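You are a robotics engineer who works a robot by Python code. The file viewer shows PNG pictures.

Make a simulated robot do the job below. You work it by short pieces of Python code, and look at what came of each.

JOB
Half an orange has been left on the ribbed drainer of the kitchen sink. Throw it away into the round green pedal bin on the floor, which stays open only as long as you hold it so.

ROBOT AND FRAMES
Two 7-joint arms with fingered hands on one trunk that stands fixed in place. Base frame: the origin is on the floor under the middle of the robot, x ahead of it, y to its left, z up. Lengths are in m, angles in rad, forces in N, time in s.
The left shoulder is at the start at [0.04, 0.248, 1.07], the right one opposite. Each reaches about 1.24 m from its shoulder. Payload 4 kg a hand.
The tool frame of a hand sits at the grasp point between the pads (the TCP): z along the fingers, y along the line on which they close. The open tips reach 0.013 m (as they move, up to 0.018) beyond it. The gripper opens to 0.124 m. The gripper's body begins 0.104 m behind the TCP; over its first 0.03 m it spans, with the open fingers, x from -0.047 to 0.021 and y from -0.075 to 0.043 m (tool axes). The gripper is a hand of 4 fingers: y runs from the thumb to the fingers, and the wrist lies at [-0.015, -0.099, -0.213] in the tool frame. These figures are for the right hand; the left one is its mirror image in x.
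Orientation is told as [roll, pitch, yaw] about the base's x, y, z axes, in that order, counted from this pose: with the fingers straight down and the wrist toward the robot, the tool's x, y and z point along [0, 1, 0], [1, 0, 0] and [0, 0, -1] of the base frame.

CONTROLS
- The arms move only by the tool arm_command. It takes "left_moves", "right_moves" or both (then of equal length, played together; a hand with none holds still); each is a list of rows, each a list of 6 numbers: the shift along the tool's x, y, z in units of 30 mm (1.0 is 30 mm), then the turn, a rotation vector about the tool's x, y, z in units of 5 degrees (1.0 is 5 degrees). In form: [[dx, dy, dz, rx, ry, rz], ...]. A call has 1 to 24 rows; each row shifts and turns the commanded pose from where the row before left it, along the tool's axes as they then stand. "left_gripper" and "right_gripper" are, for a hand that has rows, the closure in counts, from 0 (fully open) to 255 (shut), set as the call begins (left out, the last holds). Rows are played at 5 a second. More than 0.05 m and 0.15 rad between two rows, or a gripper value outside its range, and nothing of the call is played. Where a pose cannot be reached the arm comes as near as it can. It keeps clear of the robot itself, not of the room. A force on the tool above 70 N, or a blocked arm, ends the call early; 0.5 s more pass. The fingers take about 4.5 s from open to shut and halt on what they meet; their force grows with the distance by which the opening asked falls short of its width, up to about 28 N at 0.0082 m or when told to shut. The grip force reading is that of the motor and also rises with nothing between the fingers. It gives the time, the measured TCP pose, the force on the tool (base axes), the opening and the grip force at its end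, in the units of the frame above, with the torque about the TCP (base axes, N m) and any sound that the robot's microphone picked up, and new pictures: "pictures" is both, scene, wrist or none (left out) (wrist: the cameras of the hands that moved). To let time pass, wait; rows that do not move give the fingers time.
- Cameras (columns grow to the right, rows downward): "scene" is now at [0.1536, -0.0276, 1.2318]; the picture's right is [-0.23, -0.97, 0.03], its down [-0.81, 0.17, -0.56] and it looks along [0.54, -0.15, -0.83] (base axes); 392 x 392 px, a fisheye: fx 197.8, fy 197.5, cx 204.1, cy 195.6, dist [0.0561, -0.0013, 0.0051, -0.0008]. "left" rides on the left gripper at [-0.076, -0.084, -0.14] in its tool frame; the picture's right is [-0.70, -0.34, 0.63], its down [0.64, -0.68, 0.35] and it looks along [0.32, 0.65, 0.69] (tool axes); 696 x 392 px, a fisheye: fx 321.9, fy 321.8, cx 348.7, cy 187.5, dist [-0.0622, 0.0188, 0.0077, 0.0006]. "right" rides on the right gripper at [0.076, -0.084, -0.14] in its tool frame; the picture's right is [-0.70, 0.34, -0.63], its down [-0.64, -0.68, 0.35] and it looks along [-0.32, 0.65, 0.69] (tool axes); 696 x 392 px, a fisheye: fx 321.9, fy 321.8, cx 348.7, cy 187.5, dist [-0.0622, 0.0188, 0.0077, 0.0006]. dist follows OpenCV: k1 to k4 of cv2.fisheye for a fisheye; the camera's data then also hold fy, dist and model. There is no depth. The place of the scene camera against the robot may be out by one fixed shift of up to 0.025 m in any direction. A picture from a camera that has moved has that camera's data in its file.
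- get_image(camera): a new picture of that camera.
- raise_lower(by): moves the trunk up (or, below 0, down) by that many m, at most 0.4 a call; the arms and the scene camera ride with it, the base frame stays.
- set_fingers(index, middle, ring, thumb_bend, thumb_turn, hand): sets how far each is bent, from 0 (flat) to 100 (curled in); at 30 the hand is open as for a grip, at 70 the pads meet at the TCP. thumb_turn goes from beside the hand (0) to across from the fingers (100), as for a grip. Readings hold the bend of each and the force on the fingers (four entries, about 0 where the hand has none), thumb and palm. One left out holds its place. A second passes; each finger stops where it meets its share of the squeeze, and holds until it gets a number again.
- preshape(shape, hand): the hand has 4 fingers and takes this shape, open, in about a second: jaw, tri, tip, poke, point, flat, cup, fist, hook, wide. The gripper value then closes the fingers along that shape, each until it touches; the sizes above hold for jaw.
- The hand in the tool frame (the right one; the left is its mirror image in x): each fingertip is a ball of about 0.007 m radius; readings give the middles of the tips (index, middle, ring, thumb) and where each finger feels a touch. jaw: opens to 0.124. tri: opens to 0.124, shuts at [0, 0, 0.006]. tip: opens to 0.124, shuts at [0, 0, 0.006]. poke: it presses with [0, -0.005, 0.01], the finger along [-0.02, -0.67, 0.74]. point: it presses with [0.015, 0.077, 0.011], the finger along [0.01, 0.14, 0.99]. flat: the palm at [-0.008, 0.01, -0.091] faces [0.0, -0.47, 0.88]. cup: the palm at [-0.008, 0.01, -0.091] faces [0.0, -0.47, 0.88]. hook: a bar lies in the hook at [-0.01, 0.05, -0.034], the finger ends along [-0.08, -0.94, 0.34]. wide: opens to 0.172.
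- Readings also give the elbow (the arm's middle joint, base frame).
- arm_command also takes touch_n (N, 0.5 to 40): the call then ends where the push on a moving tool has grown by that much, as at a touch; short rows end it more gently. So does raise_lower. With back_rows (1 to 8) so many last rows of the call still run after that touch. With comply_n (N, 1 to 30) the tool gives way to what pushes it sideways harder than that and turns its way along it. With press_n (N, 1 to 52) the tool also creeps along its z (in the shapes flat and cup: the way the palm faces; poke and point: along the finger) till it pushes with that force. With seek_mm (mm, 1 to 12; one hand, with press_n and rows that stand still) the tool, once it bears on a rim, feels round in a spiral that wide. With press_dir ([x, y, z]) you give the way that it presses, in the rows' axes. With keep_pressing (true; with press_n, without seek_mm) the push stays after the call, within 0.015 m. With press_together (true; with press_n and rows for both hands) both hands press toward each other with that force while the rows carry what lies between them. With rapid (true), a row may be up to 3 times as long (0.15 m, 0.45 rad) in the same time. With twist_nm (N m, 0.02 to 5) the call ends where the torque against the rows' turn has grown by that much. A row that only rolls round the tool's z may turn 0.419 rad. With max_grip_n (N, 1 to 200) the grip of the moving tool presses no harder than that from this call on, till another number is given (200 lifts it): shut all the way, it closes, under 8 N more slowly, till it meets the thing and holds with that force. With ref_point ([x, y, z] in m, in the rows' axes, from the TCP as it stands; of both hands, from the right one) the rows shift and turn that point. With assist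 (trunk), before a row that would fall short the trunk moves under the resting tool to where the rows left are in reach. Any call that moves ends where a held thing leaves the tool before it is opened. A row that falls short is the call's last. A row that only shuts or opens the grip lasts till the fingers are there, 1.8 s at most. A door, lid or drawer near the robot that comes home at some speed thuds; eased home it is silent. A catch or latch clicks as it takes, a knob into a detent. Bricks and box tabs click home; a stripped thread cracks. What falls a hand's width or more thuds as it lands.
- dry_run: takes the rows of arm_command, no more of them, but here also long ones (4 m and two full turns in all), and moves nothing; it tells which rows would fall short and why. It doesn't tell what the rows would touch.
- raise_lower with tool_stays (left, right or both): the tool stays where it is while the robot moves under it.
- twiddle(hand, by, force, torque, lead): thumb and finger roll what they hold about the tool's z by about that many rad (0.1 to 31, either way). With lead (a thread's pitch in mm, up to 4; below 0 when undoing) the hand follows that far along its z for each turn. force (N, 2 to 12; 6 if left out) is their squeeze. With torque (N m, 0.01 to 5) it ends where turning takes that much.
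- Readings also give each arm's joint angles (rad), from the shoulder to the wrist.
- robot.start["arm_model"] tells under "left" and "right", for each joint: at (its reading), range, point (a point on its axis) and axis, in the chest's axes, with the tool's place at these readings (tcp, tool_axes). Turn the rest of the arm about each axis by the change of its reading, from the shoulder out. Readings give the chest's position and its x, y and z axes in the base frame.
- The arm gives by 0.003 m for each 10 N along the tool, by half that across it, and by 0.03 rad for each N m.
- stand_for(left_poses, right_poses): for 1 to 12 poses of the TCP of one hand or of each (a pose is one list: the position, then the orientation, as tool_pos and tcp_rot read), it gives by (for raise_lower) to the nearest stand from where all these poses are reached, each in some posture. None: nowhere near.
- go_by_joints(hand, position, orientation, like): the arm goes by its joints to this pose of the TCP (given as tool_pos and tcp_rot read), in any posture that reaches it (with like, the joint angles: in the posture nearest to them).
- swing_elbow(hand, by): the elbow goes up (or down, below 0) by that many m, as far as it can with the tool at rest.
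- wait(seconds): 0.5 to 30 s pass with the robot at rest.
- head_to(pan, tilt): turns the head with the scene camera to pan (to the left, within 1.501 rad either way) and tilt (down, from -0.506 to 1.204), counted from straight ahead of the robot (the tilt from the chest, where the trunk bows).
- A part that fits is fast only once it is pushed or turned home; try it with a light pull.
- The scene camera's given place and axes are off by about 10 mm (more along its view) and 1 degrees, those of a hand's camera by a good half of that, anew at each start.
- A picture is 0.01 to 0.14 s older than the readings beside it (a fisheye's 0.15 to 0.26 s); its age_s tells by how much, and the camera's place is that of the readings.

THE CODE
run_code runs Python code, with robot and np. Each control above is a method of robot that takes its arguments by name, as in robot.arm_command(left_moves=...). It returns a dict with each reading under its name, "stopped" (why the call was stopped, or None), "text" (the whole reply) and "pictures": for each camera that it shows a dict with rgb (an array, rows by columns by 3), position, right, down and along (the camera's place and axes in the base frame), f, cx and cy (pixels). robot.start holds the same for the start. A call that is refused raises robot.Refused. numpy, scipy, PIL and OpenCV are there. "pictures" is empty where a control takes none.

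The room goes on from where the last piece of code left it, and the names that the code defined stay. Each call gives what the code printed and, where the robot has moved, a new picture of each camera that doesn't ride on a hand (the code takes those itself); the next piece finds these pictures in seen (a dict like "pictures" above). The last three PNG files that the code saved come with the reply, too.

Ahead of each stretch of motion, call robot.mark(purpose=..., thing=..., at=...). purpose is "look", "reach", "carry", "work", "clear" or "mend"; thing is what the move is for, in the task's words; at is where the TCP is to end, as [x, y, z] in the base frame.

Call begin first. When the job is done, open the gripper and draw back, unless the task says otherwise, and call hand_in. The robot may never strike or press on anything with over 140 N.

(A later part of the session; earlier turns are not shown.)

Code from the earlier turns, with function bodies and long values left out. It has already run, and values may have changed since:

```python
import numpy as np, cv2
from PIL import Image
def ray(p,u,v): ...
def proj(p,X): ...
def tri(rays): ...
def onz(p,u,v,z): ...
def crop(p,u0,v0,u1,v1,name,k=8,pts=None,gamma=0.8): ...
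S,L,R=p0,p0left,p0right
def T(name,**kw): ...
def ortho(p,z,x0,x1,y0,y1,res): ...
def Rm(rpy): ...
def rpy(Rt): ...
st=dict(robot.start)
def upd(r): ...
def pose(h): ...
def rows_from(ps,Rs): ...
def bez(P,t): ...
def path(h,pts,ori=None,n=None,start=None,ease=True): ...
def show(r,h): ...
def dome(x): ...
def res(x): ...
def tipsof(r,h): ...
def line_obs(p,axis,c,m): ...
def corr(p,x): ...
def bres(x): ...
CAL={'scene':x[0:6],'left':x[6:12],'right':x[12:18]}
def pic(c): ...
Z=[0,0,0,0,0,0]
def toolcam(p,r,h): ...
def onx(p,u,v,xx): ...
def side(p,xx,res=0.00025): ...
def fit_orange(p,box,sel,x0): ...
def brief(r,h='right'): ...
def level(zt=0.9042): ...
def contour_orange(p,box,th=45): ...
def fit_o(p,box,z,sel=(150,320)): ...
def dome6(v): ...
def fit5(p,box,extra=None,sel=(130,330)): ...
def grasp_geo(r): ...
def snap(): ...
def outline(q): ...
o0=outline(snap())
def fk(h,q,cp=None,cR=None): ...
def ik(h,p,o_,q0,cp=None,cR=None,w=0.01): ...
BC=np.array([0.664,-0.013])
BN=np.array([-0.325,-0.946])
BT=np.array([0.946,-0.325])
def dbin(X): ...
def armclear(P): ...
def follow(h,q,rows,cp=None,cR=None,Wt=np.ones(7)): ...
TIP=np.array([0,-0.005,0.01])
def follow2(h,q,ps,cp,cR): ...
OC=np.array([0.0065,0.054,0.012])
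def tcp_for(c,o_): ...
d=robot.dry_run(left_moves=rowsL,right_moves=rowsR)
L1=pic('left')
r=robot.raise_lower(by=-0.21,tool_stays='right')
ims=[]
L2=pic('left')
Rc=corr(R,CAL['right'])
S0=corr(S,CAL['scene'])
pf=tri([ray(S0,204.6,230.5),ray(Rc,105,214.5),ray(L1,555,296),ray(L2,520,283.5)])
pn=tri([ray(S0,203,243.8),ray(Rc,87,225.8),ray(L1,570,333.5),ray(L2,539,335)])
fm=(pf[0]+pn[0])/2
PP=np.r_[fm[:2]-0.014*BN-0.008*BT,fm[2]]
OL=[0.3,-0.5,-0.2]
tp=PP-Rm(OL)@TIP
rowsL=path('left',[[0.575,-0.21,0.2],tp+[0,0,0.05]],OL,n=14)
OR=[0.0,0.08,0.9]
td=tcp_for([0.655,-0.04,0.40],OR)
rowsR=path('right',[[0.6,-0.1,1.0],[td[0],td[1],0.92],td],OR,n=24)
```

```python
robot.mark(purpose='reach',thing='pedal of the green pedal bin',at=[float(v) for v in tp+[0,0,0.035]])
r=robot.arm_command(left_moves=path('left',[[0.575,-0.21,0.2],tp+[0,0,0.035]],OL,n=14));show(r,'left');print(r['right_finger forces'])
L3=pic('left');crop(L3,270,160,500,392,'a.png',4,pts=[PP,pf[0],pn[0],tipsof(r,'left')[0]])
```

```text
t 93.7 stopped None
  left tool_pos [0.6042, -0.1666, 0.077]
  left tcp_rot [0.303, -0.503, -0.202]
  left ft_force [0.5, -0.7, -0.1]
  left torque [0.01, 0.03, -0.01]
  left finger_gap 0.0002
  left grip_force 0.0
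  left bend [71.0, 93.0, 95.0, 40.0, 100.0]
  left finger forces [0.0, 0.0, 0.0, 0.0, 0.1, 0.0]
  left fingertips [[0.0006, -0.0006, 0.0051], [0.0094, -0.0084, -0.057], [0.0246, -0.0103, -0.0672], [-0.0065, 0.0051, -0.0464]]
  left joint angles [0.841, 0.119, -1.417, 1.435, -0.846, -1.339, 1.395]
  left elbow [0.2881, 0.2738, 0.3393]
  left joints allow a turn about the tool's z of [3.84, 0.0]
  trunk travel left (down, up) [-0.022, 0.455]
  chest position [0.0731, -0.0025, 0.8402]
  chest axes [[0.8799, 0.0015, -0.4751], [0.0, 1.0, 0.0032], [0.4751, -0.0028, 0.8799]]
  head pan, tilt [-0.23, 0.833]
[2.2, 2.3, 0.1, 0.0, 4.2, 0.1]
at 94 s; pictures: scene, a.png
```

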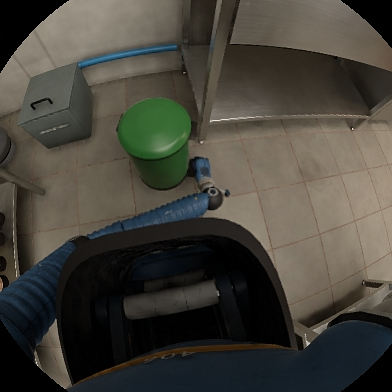

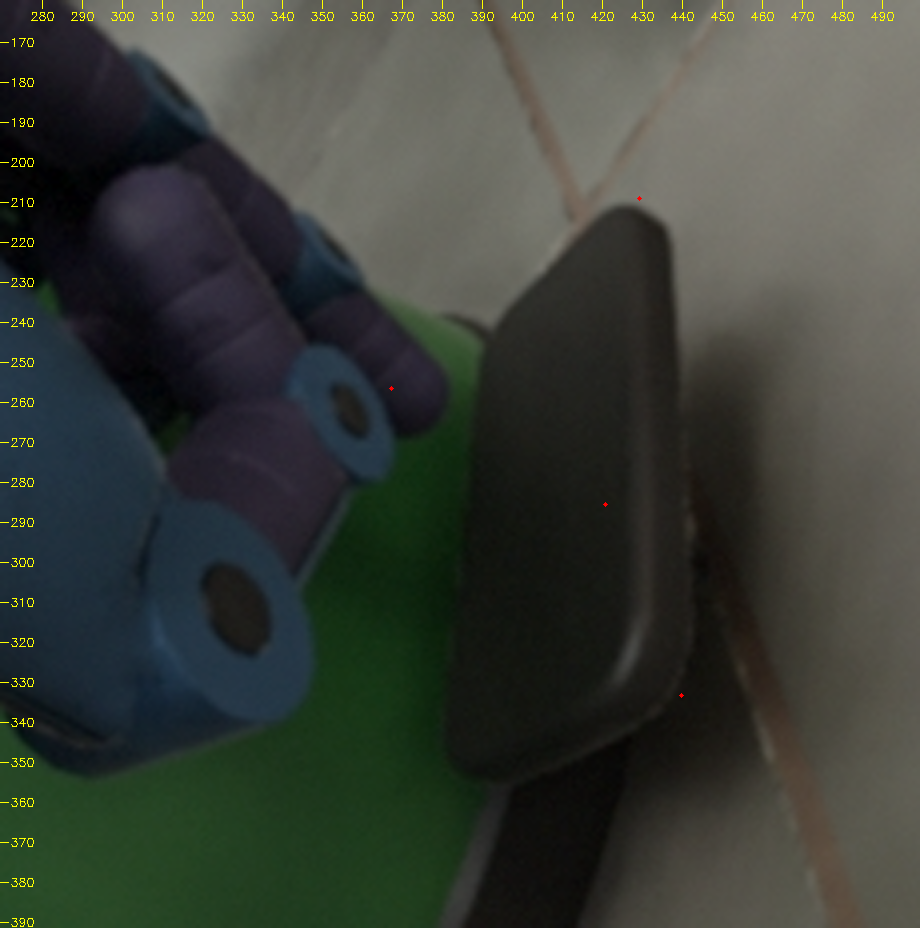

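```python
S_closed=pic('scene')
robot.mark(purpose='work',thing='pedal of the green pedal bin',at=[0.605,-0.164,0.025])
p,Rt=pose('left')
zs=np.cumsum([0,0.005,0.005,0.005,0.005,0.004,0.003,0.003,0.003,0.003,0.003,0.002])
ps=[p+[0.001*min(z/0.02,1),0.003*min(z/0.02,1),-z] for z in zs]
r=robot.arm_command(left_moves=rows_from(ps,[Rt]*len(ps))+[Z]*2,touch_n=28);brief(r,'left');print([k for k in r if not k.startswith(('left','right'))])
L3=pic('left');crop(L3,270,160,500,392,'a.png',4,pts=[PP,pf[0],pn[0],tipsof(r,'left')[0]])
crop(pic('scene'),90,60,250,220,'b.png',5)
```

```text
t 96.6 None [0.6046, -0.164, 0.0404] [0.305, -0.507, -0.207] F [-1.6, 1.5, 10.1] [-2.44, 1.53, 12.0]
  bend [71.0, 93.0, 95.0, 40.0, 100.0] ff [11.1, 0.1, 0.0, 0.0, 0.0, 0.1] gap 0.0002 grip 0.0
  tips [[0.0006, -0.0006, 0.0051], [0.0094, -0.0084, -0.057], [0.0246, -0.0103, -0.0672], [-0.0065, 0.0051, -0.0464]] touch [[-0.0035, 0.0012, 0.0146], None, None, None]
  tip z [0.036  0.0863 0.0979 0.0799]
['stopped', 'text', 'time_s', 'trunk travel left (down, up)', 'chest position', 'chest axes', 'head pan, tilt', 'pictures']
at 97 s; pictures: scene, a.png, b.png
```

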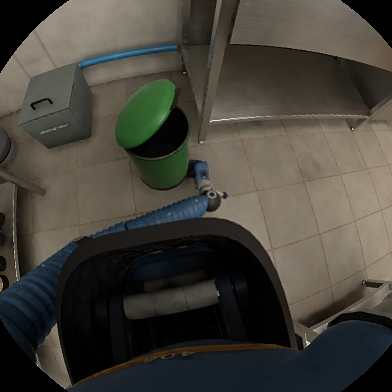

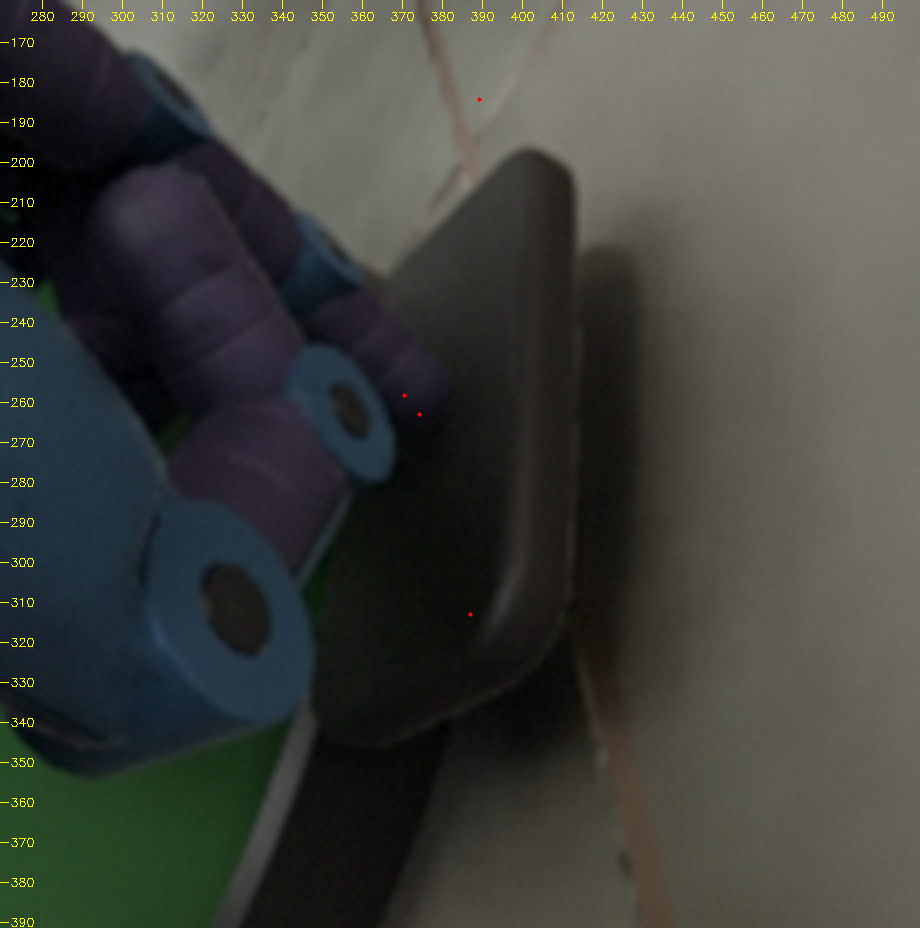

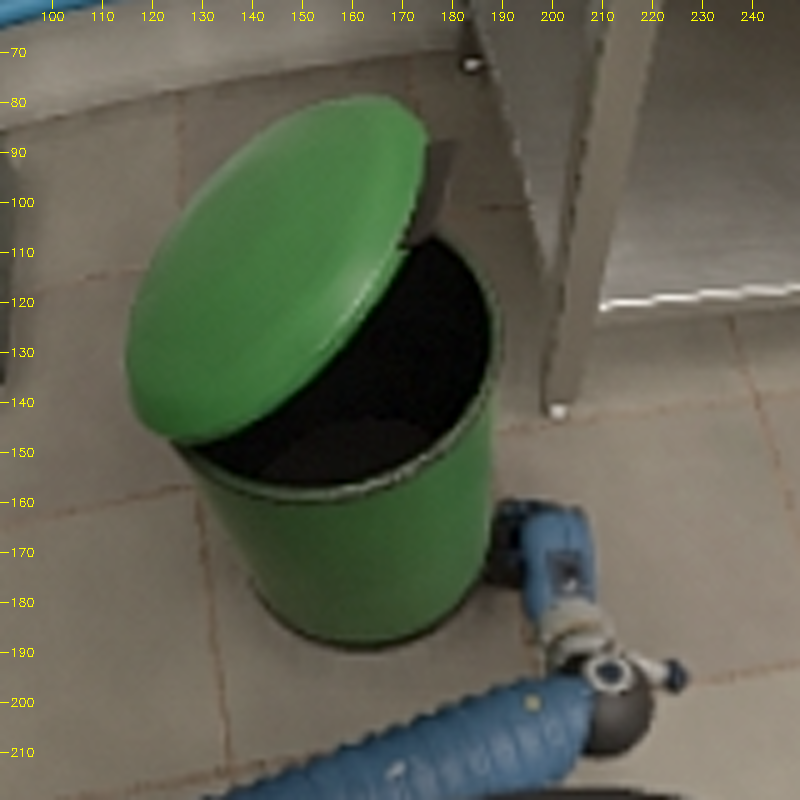

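```python
HG=np.r_[BC-0.12*BN,0.356]
def tabpts(th): return [HG+0.264*(np.cos(th)*np.r_[BN,0]+[0,0,np.sin(th)])+s_*0.033*np.r_[BT,0] for s_ in(-1,1)]
p,Rt=pose('left')
r=robot.arm_command(left_moves=path('left',[p+[0,0,-0.012]],None,n=8,ease=False)+[Z]*2,touch_n=7);brief(r,'left');print([k for k in r if not k.startswith(('left','right'))]);print(r['right_finger forces'])
Sn=pic('scene')
L3=pic('left');crop(L3,270,160,500,392,'a.png',4)
crop(Sn,90,50,250,210,'b.png',5,pts=[q for th in np.radians([0,30,45,60,75,90]) for q in tabpts(th)]+[np.r_[BC+0.118*np.array([np.cos(a),np.sin(a)]),0.352] for a in np.linspace(0,6.28,30)])
```

```text
t 98.8 None [0.6055, -0.1626, 0.0275] [0.305, -0.507, -0.205] F [-0.8, 0.6, 7.9] [-0.92, 0.9, 7.51]
  bend [71.0, 93.0, 95.0, 40.0, 100.0] ff [7.5, 0.0, 0.0, 0.1, 0.0, 0.1] gap 0.0002 grip 0.1
  tips [[0.0006, -0.0006, 0.0051], [0.0094, -0.0084, -0.057], [0.0246, -0.0103, -0.0672], [-0.0065, 0.0051, -0.0464]] touch [[-0.0035, 0.0007, 0.0124], None, None, None]
  tip z [0.0231 0.0734 0.085  0.067 ]
['stopped', 'text', 'time_s', 'trunk travel left (down, up)', 'chest position', 'chest axes', 'head pan, tilt', 'heard', 'pictures']
[2.1, 2.3, 0.1, 0.0, 4.2, 0.0]
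at 99 s; pictures: scene, a.png, b.png
```

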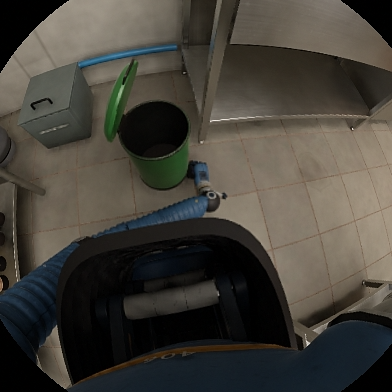

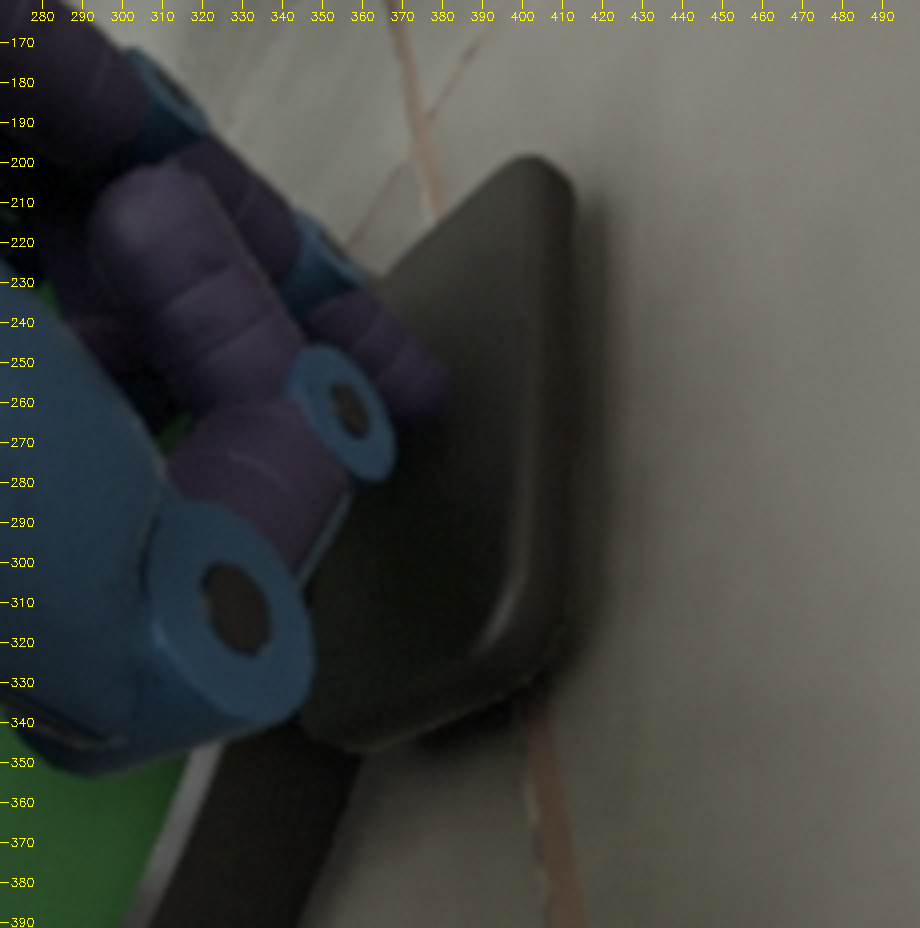

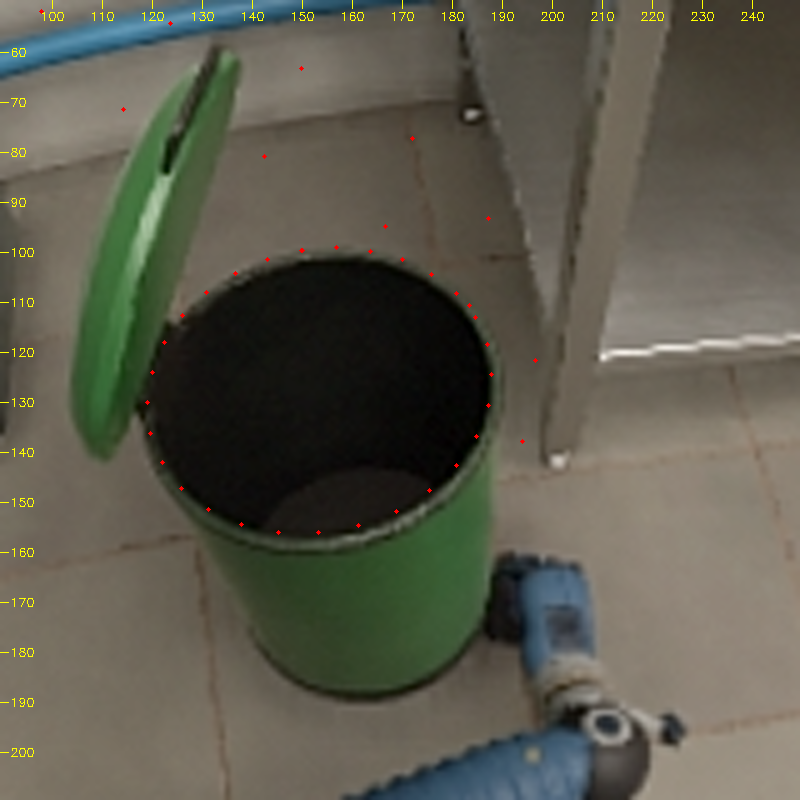

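```python
print('heard:',r.get('heard'))
OR=[-0.15,0.08,0.9]
t1=tcp_for(np.r_[BC+0.068*BN,0.66],OR);td=tcp_for(np.r_[BC+0.022*BN,0.385],OR);print(t1,td)
rowsR=path('right',[[0.63,-0.14,1.0],[t1[0]-0.005,t1[1]+0.01,0.97],t1],OR,n=22)
d=robot.dry_run(right_moves=rowsR);print(d['text'])
print(robot.dry_run(right_moves=rowsR+path('right',[td],OR,n=2,start=(t1,Rm(OR))))['text'])
for q,P in follow('right',st['right_joint angles'],rowsR)[1::2]:print(np.round(P[-1],3),end=' ')
robot.mark(purpose='carry',thing='half an orange',at=[float(v) for v in td])
if d['text'].startswith('every row'):
    r=robot.arm_command(right_moves=rowsR);brief(r);print(r['left_ft_force'],r['left_tool_pos'],r['right_elbow'],r.get('heard'))
R9=pic('right');print(outline(R9)-o0)
rim=[np.r_[BC+0.118*np.array([np.cos(a),np.sin(a)]),0.352] for a in np.linspace(0,6.28,30)]
crop(R9,0,0,696,392,'a.png',2,pts=rim+tabpts(np.radians(70)))
```

```text
heard: click
[ 0.6127 -0.1216  0.6771] [ 0.6277 -0.0781  0.4021]
every row is in reach
right fingertips at the last pose, as now bent (base frame): [[0.657, -0.045, 0.669], [0.677, -0.058, 0.666], [0.693, -0.068, 0.678], [0.621, -0.109, 0.669]]
every row is in reach
right fingertips at the last pose, as now bent (base frame): [[0.673, -0.002, 0.394], [0.693, -0.016, 0.391], [0.708, -0.025, 0.402], [0.636, -0.067, 0.394]]
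[ 0.758 -0.332  0.981] [ 0.729 -0.288  0.985] [ 0.699 -0.245  0.987] [ 0.669 -0.201  0.982] [ 0.641 -0.161  0.962] [ 0.622 -0.134  0.922] [ 0.613 -0.122  0.871] [ 0.61  -0.118  0.819] [ 0.609 -0.117  0.766] [ 0.609 -0.118  0.713] [ 0.61  -0.119  0.684] t 104.2 None [0.6141, -0.1241, 0.6758] [-0.153, 0.075, 0.901] F [-0.4, 0.3, -0.2] None
  bend [19.0, 20.0, 18.0, 86.0, 100.0] ff [2.2, 2.3, 0.0, 0.0, 4.2, 0.1] gap 0.0588 grip 4.3
  tips [[0.0154, 0.089, -0.0029], [-0.0081, 0.0911, 0.0041], [-0.028, 0.0919, -0.0045], [0.0051, 0.0163, 0.0052]] touch [[0.0145, 0.0842, -0.0009], [-0.0056, 0.0861, 0.0042], None, [0.0046, 0.0216, 0.0064]]
  tip z [0.6696 0.6662 0.6776 0.6687]
[0.1, -0.4, 7.8] [0.6057, -0.1629, 0.0274] [0.3974, -0.5998, 1.0773] None
[-1.1651 -2.25    0.2345  1.9886  0.75    0.692   0.1405 -1.    ]
at 104 s; pictures: scene, a.png
```

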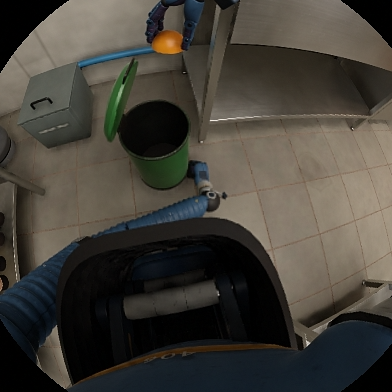

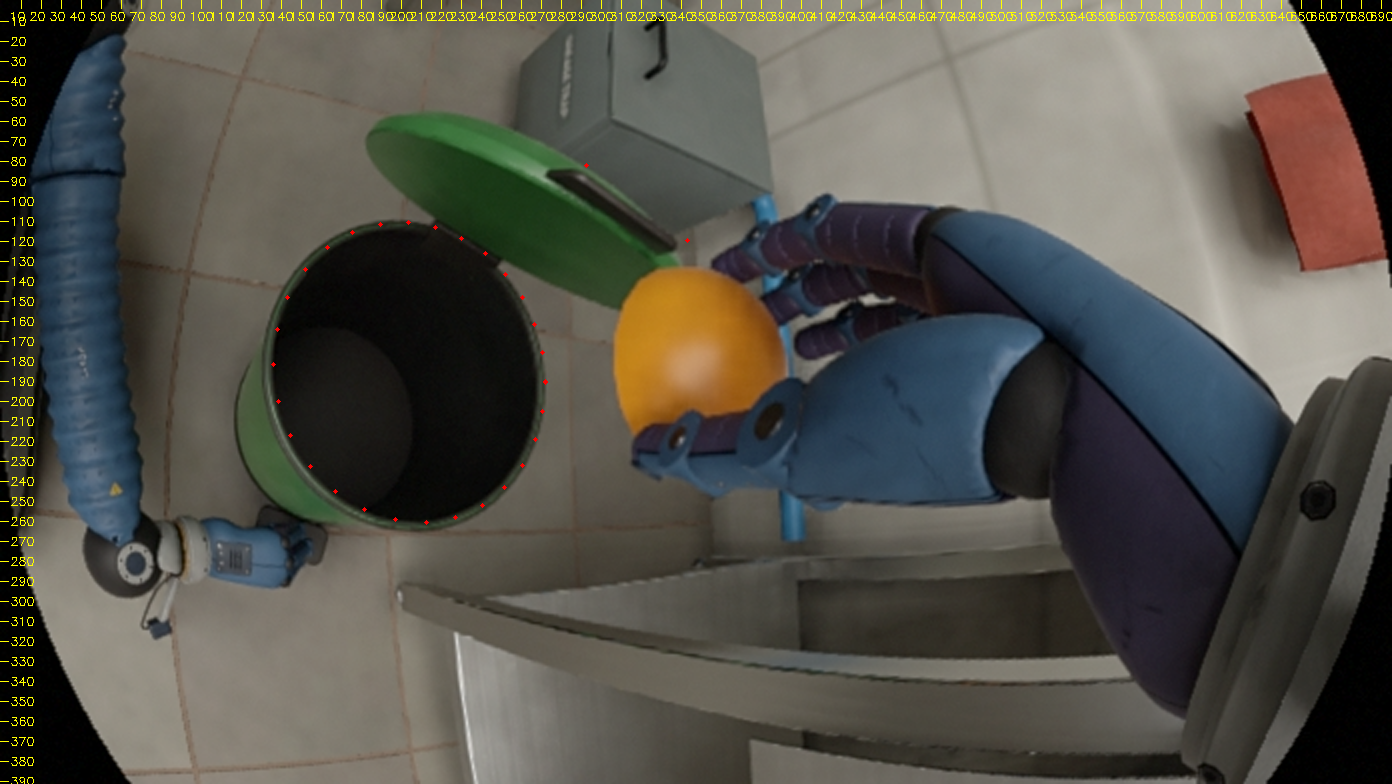

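```python
r=robot.arm_command(right_moves=path('right',[[t1[0],t1[1],0.48],td],OR,n=12));brief(r);print(r['left_ft_force'],r['right_elbow'],r.get('heard'))
p,Rt=pose('right');c=p+Rt@OC;print('orange',c,np.linalg.norm(c[:2]-BC))
crop(pic('scene'),90,30,270,210,'b.png',4)
if r['stopped'] is None and np.linalg.norm(c[:2]-BC)<0.05:
    robot.mark(purpose='clear',thing='half an orange',at=[float(v) for v in p])
    r=robot.set_fingers(index=9,middle=9,hand='right');brief(r);print(r.get('heard'),r['left_ft_force'])
R9=pic('right');Image.fromarray((255*(R9['rgb']/255.)**0.7).astype(np.uint8)).resize((1392,784),Image.LANCZOS).save('a.png')
```

```text
t 107.0 None [0.6256, -0.0805, 0.4022] [-0.148, 0.083, 0.901] F [0.3, 0.0, -0.7] None
  bend [19.0, 20.0, 18.0, 86.0, 100.0] ff [2.1, 2.3, 0.1, 0.1, 4.2, 0.1] gap 0.0588 grip 4.6
  tips [[0.0154, 0.089, -0.0029], [-0.0081, 0.0911, 0.0041], [-0.028, 0.0919, -0.0045], [0.0051, 0.0163, 0.0052]] touch [[0.014, 0.0841, -0.0002], [-0.0065, 0.0861, 0.0048], None, [0.005, 0.0229, 0.0059]]
  tip z [0.3954 0.3918 0.4031 0.395 ]
[1.0, 0.9, 8.5] [0.5321, -0.5378, 0.8859] None
orange [ 0.6547 -0.0363  0.3849] 0.02504568437033326
t 108.3 None [0.6256, -0.0804, 0.4027] [-0.148, 0.082, 0.903] F [0.3, -0.5, -0.1] [-0.01, 0.01, -0.16]
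  bend [9.0, 13.0, 18.0, 86.0, 100.0] ff [0.0, 0.1, 0.1, 0.0, 0.1, 0.0] gap 0.0773 grip 0.1
  tips [[0.0112, 0.1058, -0.0137], [-0.0102, 0.1055, -0.0033], [-0.028, 0.0919, -0.0045], [0.004, 0.0164, 0.0047]] touch None
  tip z [0.4059 0.3988 0.4037 0.3961]
thud [-0.2, 0.8, 10.2]
at 108 s; pictures: scene, b.png, a.png
```

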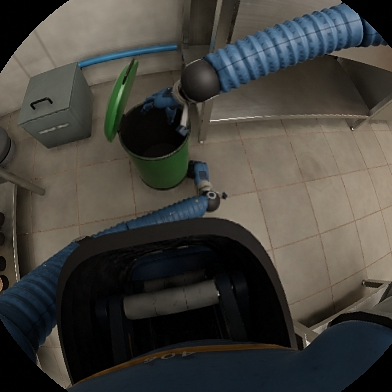

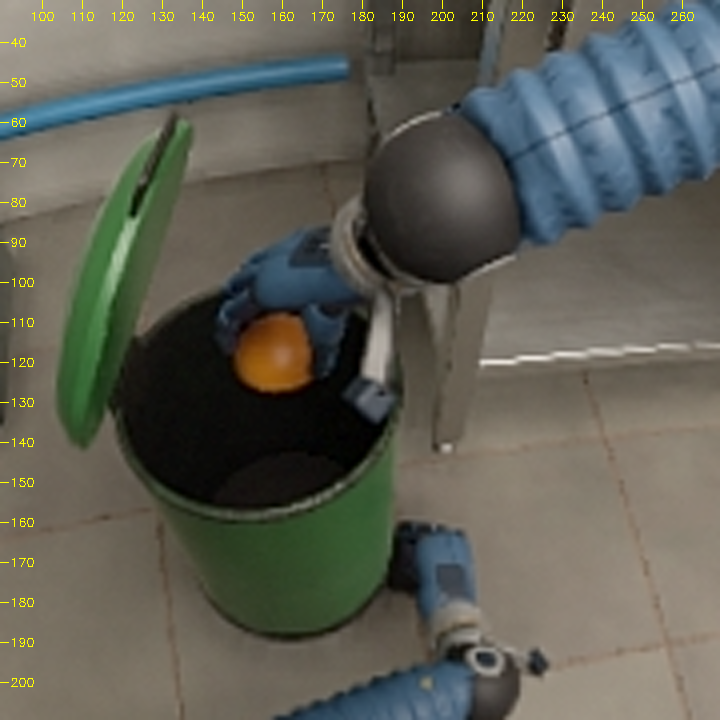

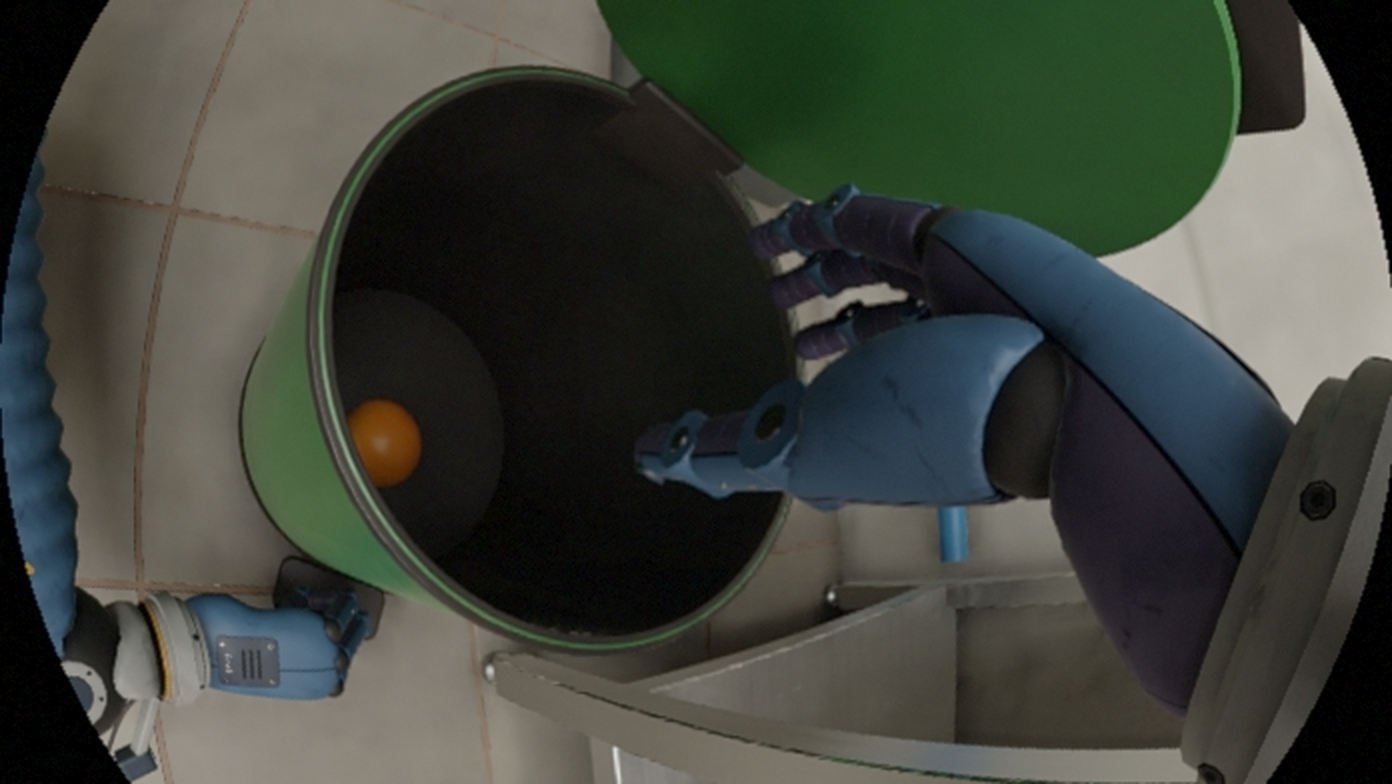

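```python
rowsR=path('right',[[0.60,-0.15,0.48],[0.56,-0.25,0.76]],[0,0,0.7],n=13)
d=robot.dry_run(right_moves=rowsR);print(d['text'])
for q,P in follow('right',st['right_joint angles'],rowsR)[2::3]:print(np.round(P[3],2),np.round(P[5],2),np.round(P[-1],2))
assert d['text'].startswith('every row')
robot.mark(purpose='clear',thing='green pedal bin',at=[0.56,-0.25,0.76])
r=robot.arm_command(right_moves=rowsR,right_gripper=0);brief(r);print(r.get('heard'))
assert r['stopped'] is None
R10=pic('right');Image.fromarray((255*(R10['rgb']/255.)**0.7).astype(np.uint8)).resize((1392,784),Image.LANCZOS).save('a.png')
p,Rt=pose('left')
robot.mark(purpose='work',thing='pedal of the green pedal bin',at=[float(v) for v in p+[0,0,0.032]])
r=robot.arm_command(left_moves=path('left',[p+[0,0,0.032]],None,n=18,ease=False));brief(r,'left');print(r.get('heard'))
```

```text
every row is in reach
right fingertips at the last pose, as now bent (base frame): [[0.635, -0.171, 0.774], [0.649, -0.187, 0.763], [0.65, -0.21, 0.765], [0.571, -0.234, 0.755]]
[ 0.48 -0.59  0.93] [ 0.54 -0.18  0.69] [ 0.61 -0.12  0.47]
[ 0.4  -0.65  0.99] [ 0.52 -0.23  0.78] [ 0.59 -0.17  0.56]
[ 0.3  -0.69  1.01] [ 0.51 -0.28  0.88] [ 0.57 -0.21  0.66]
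[ 0.23 -0.72  1.  ] [ 0.49 -0.32  0.97] [ 0.56 -0.24  0.75]
t 111.3 None [0.5591, -0.2493, 0.7627] [-0.004, 0.003, 0.701] F [0.1, 0.4, 0.2] None
  bend [30.0, 30.0, 30.0, 32.0, 98.0] ff [0.0, 0.0, 0.1, 0.0, 0.0, 0.1] gap 0.1207 grip 0.0
  tips [[0.0074, 0.0686, 0.0049], [-0.009, 0.0691, 0.0049], [-0.0259, 0.0685, -0.0007], [0.0002, -0.069, 0.0007]] touch None
  tip z [0.7576 0.7576 0.7633 0.7622]
None
t 115.2 None [0.607, -0.162, 0.058] [0.305, -0.502, -0.202] F [0.3, -0.4, -0.4] None
  bend [71.0, 93.0, 95.0, 40.0, 100.0] ff [0.0, 0.1, 0.0, 0.1, 0.0, 0.1] gap 0.0002 grip 0.0
  tips [[0.0002, 0.0009, 0.0047], [0.0094, -0.0084, -0.057], [0.0246, -0.0103, -0.0672], [-0.0065, 0.0051, -0.0464]] touch None
  tip z [0.0546 0.1041 0.1157 0.0975]
thud
at 115 s; pictures: scene, a.png
```

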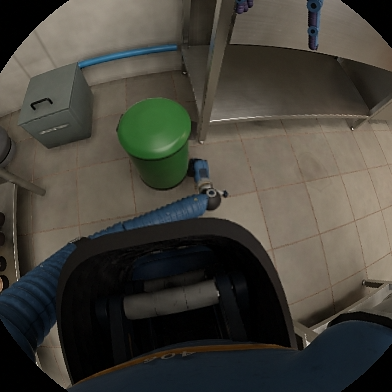

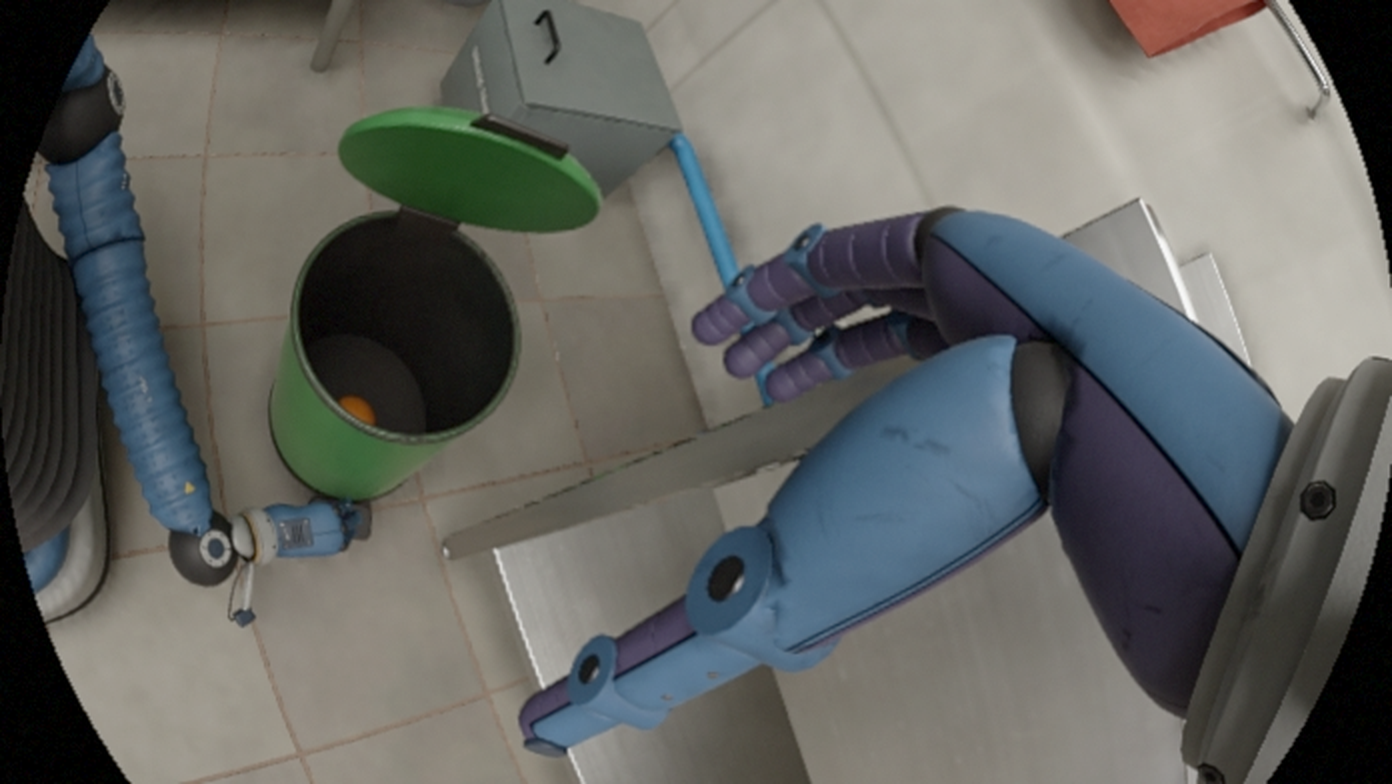

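```python
rowsL=path('left',[[0.595,-0.19,0.14],[0.56,-0.25,0.26]],[0.2,-0.35,-0.2],n=8)
d=robot.dry_run(left_moves=rowsL);print(d['text']);assert d['text'].startswith('every row')
robot.mark(purpose='clear',thing='green pedal bin',at=[0.56,-0.25,0.26])
r=robot.arm_command(left_moves=rowsL);brief(r,'left')
r=robot.preshape(shape='jaw',hand='left');brief(r,'left');print(r.get('heard'))
crop(pic('right'),0,0,696,392,'a.png',2,pts=rim+[pf[0],pn[0]])
```

```text
every row is in reach
left fingertips at the last pose, as now bent (base frame): [[0.563, -0.248, 0.255], [0.533, -0.246, 0.311], [0.529, -0.232, 0.322], [0.546, -0.263, 0.303]]
t 117.4 None [0.5585, -0.251, 0.2601] [0.196, -0.343, -0.197] F [-0.1, -1.1, 0.3] None
  bend [71.0, 93.0, 95.0, 40.0, 100.0] ff [0.1, 0.0, 0.0, 0.0, 0.1, 0.0] gap 0.0002 grip 0.0
  tips [[0.0004, 0.0001, 0.0053], [0.0094, -0.0084, -0.057], [0.0246, -0.0103, -0.0672], [-0.0065, 0.0051, -0.0464]] touch None
  tip z [0.2553 0.3117 0.3232 0.3035]
t 118.3 None [0.5587, -0.2509, 0.2601] [0.196, -0.343, -0.197] F [-0.4, -0.4, 0.3] None
  bend [31.0, 36.0, 37.0, 32.0, 98.0] ff [0.0, 0.1, 0.1, 0.0, 0.0, 0.0] gap 0.1137 grip 0.0
  tips [[-0.0077, 0.0668, 0.0062], [0.01, 0.0598, 0.0052], [0.0274, 0.0577, 0.0008], [0.0, -0.0659, 0.0031]] touch None
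  tip z [0.2754 0.2772 0.2838 0.2351]
None
at 119 s; pictures: scene, a.png
```

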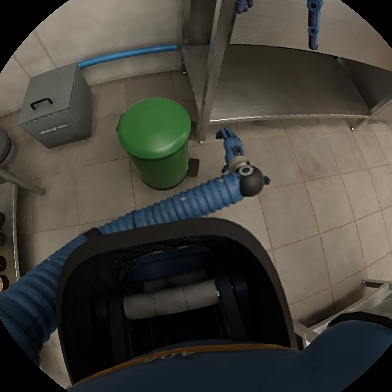

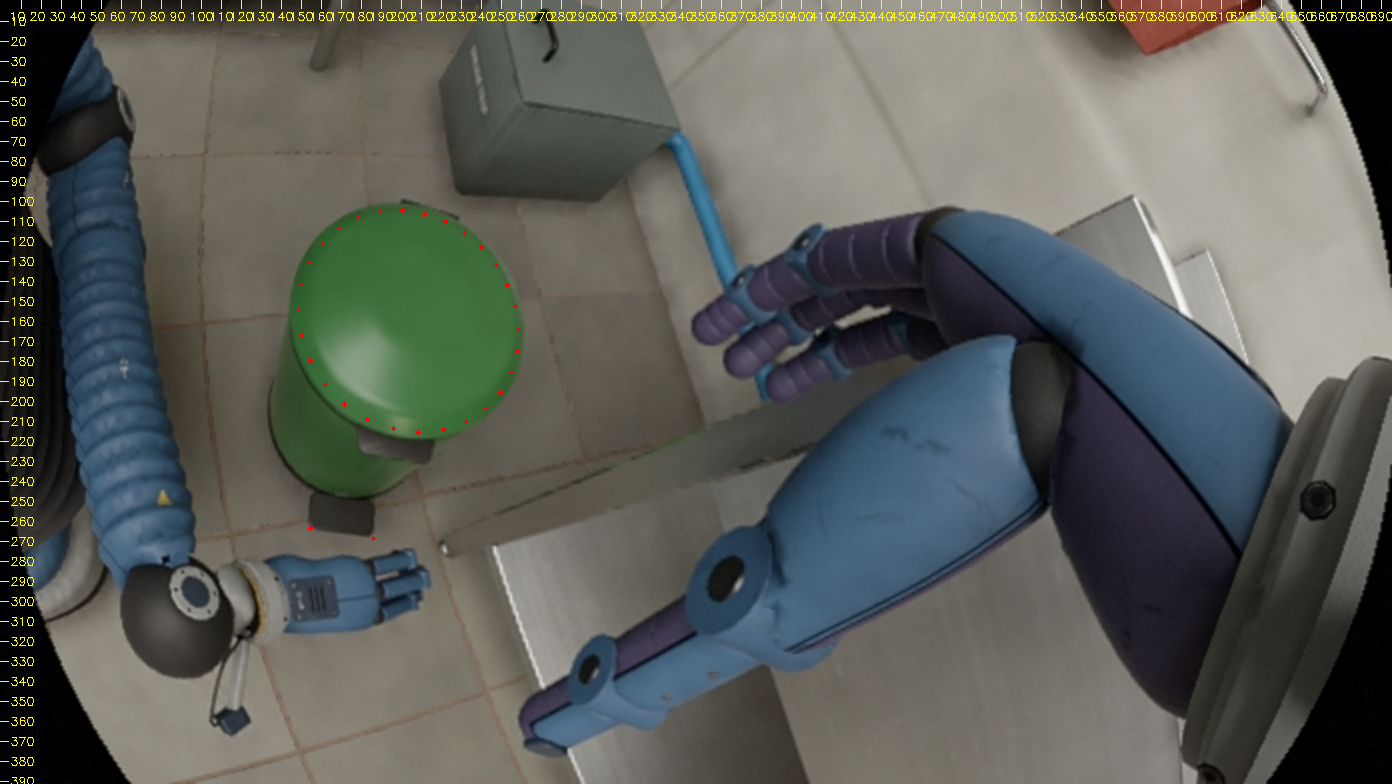

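Request:
hand_in()

```text
Handed in.
```

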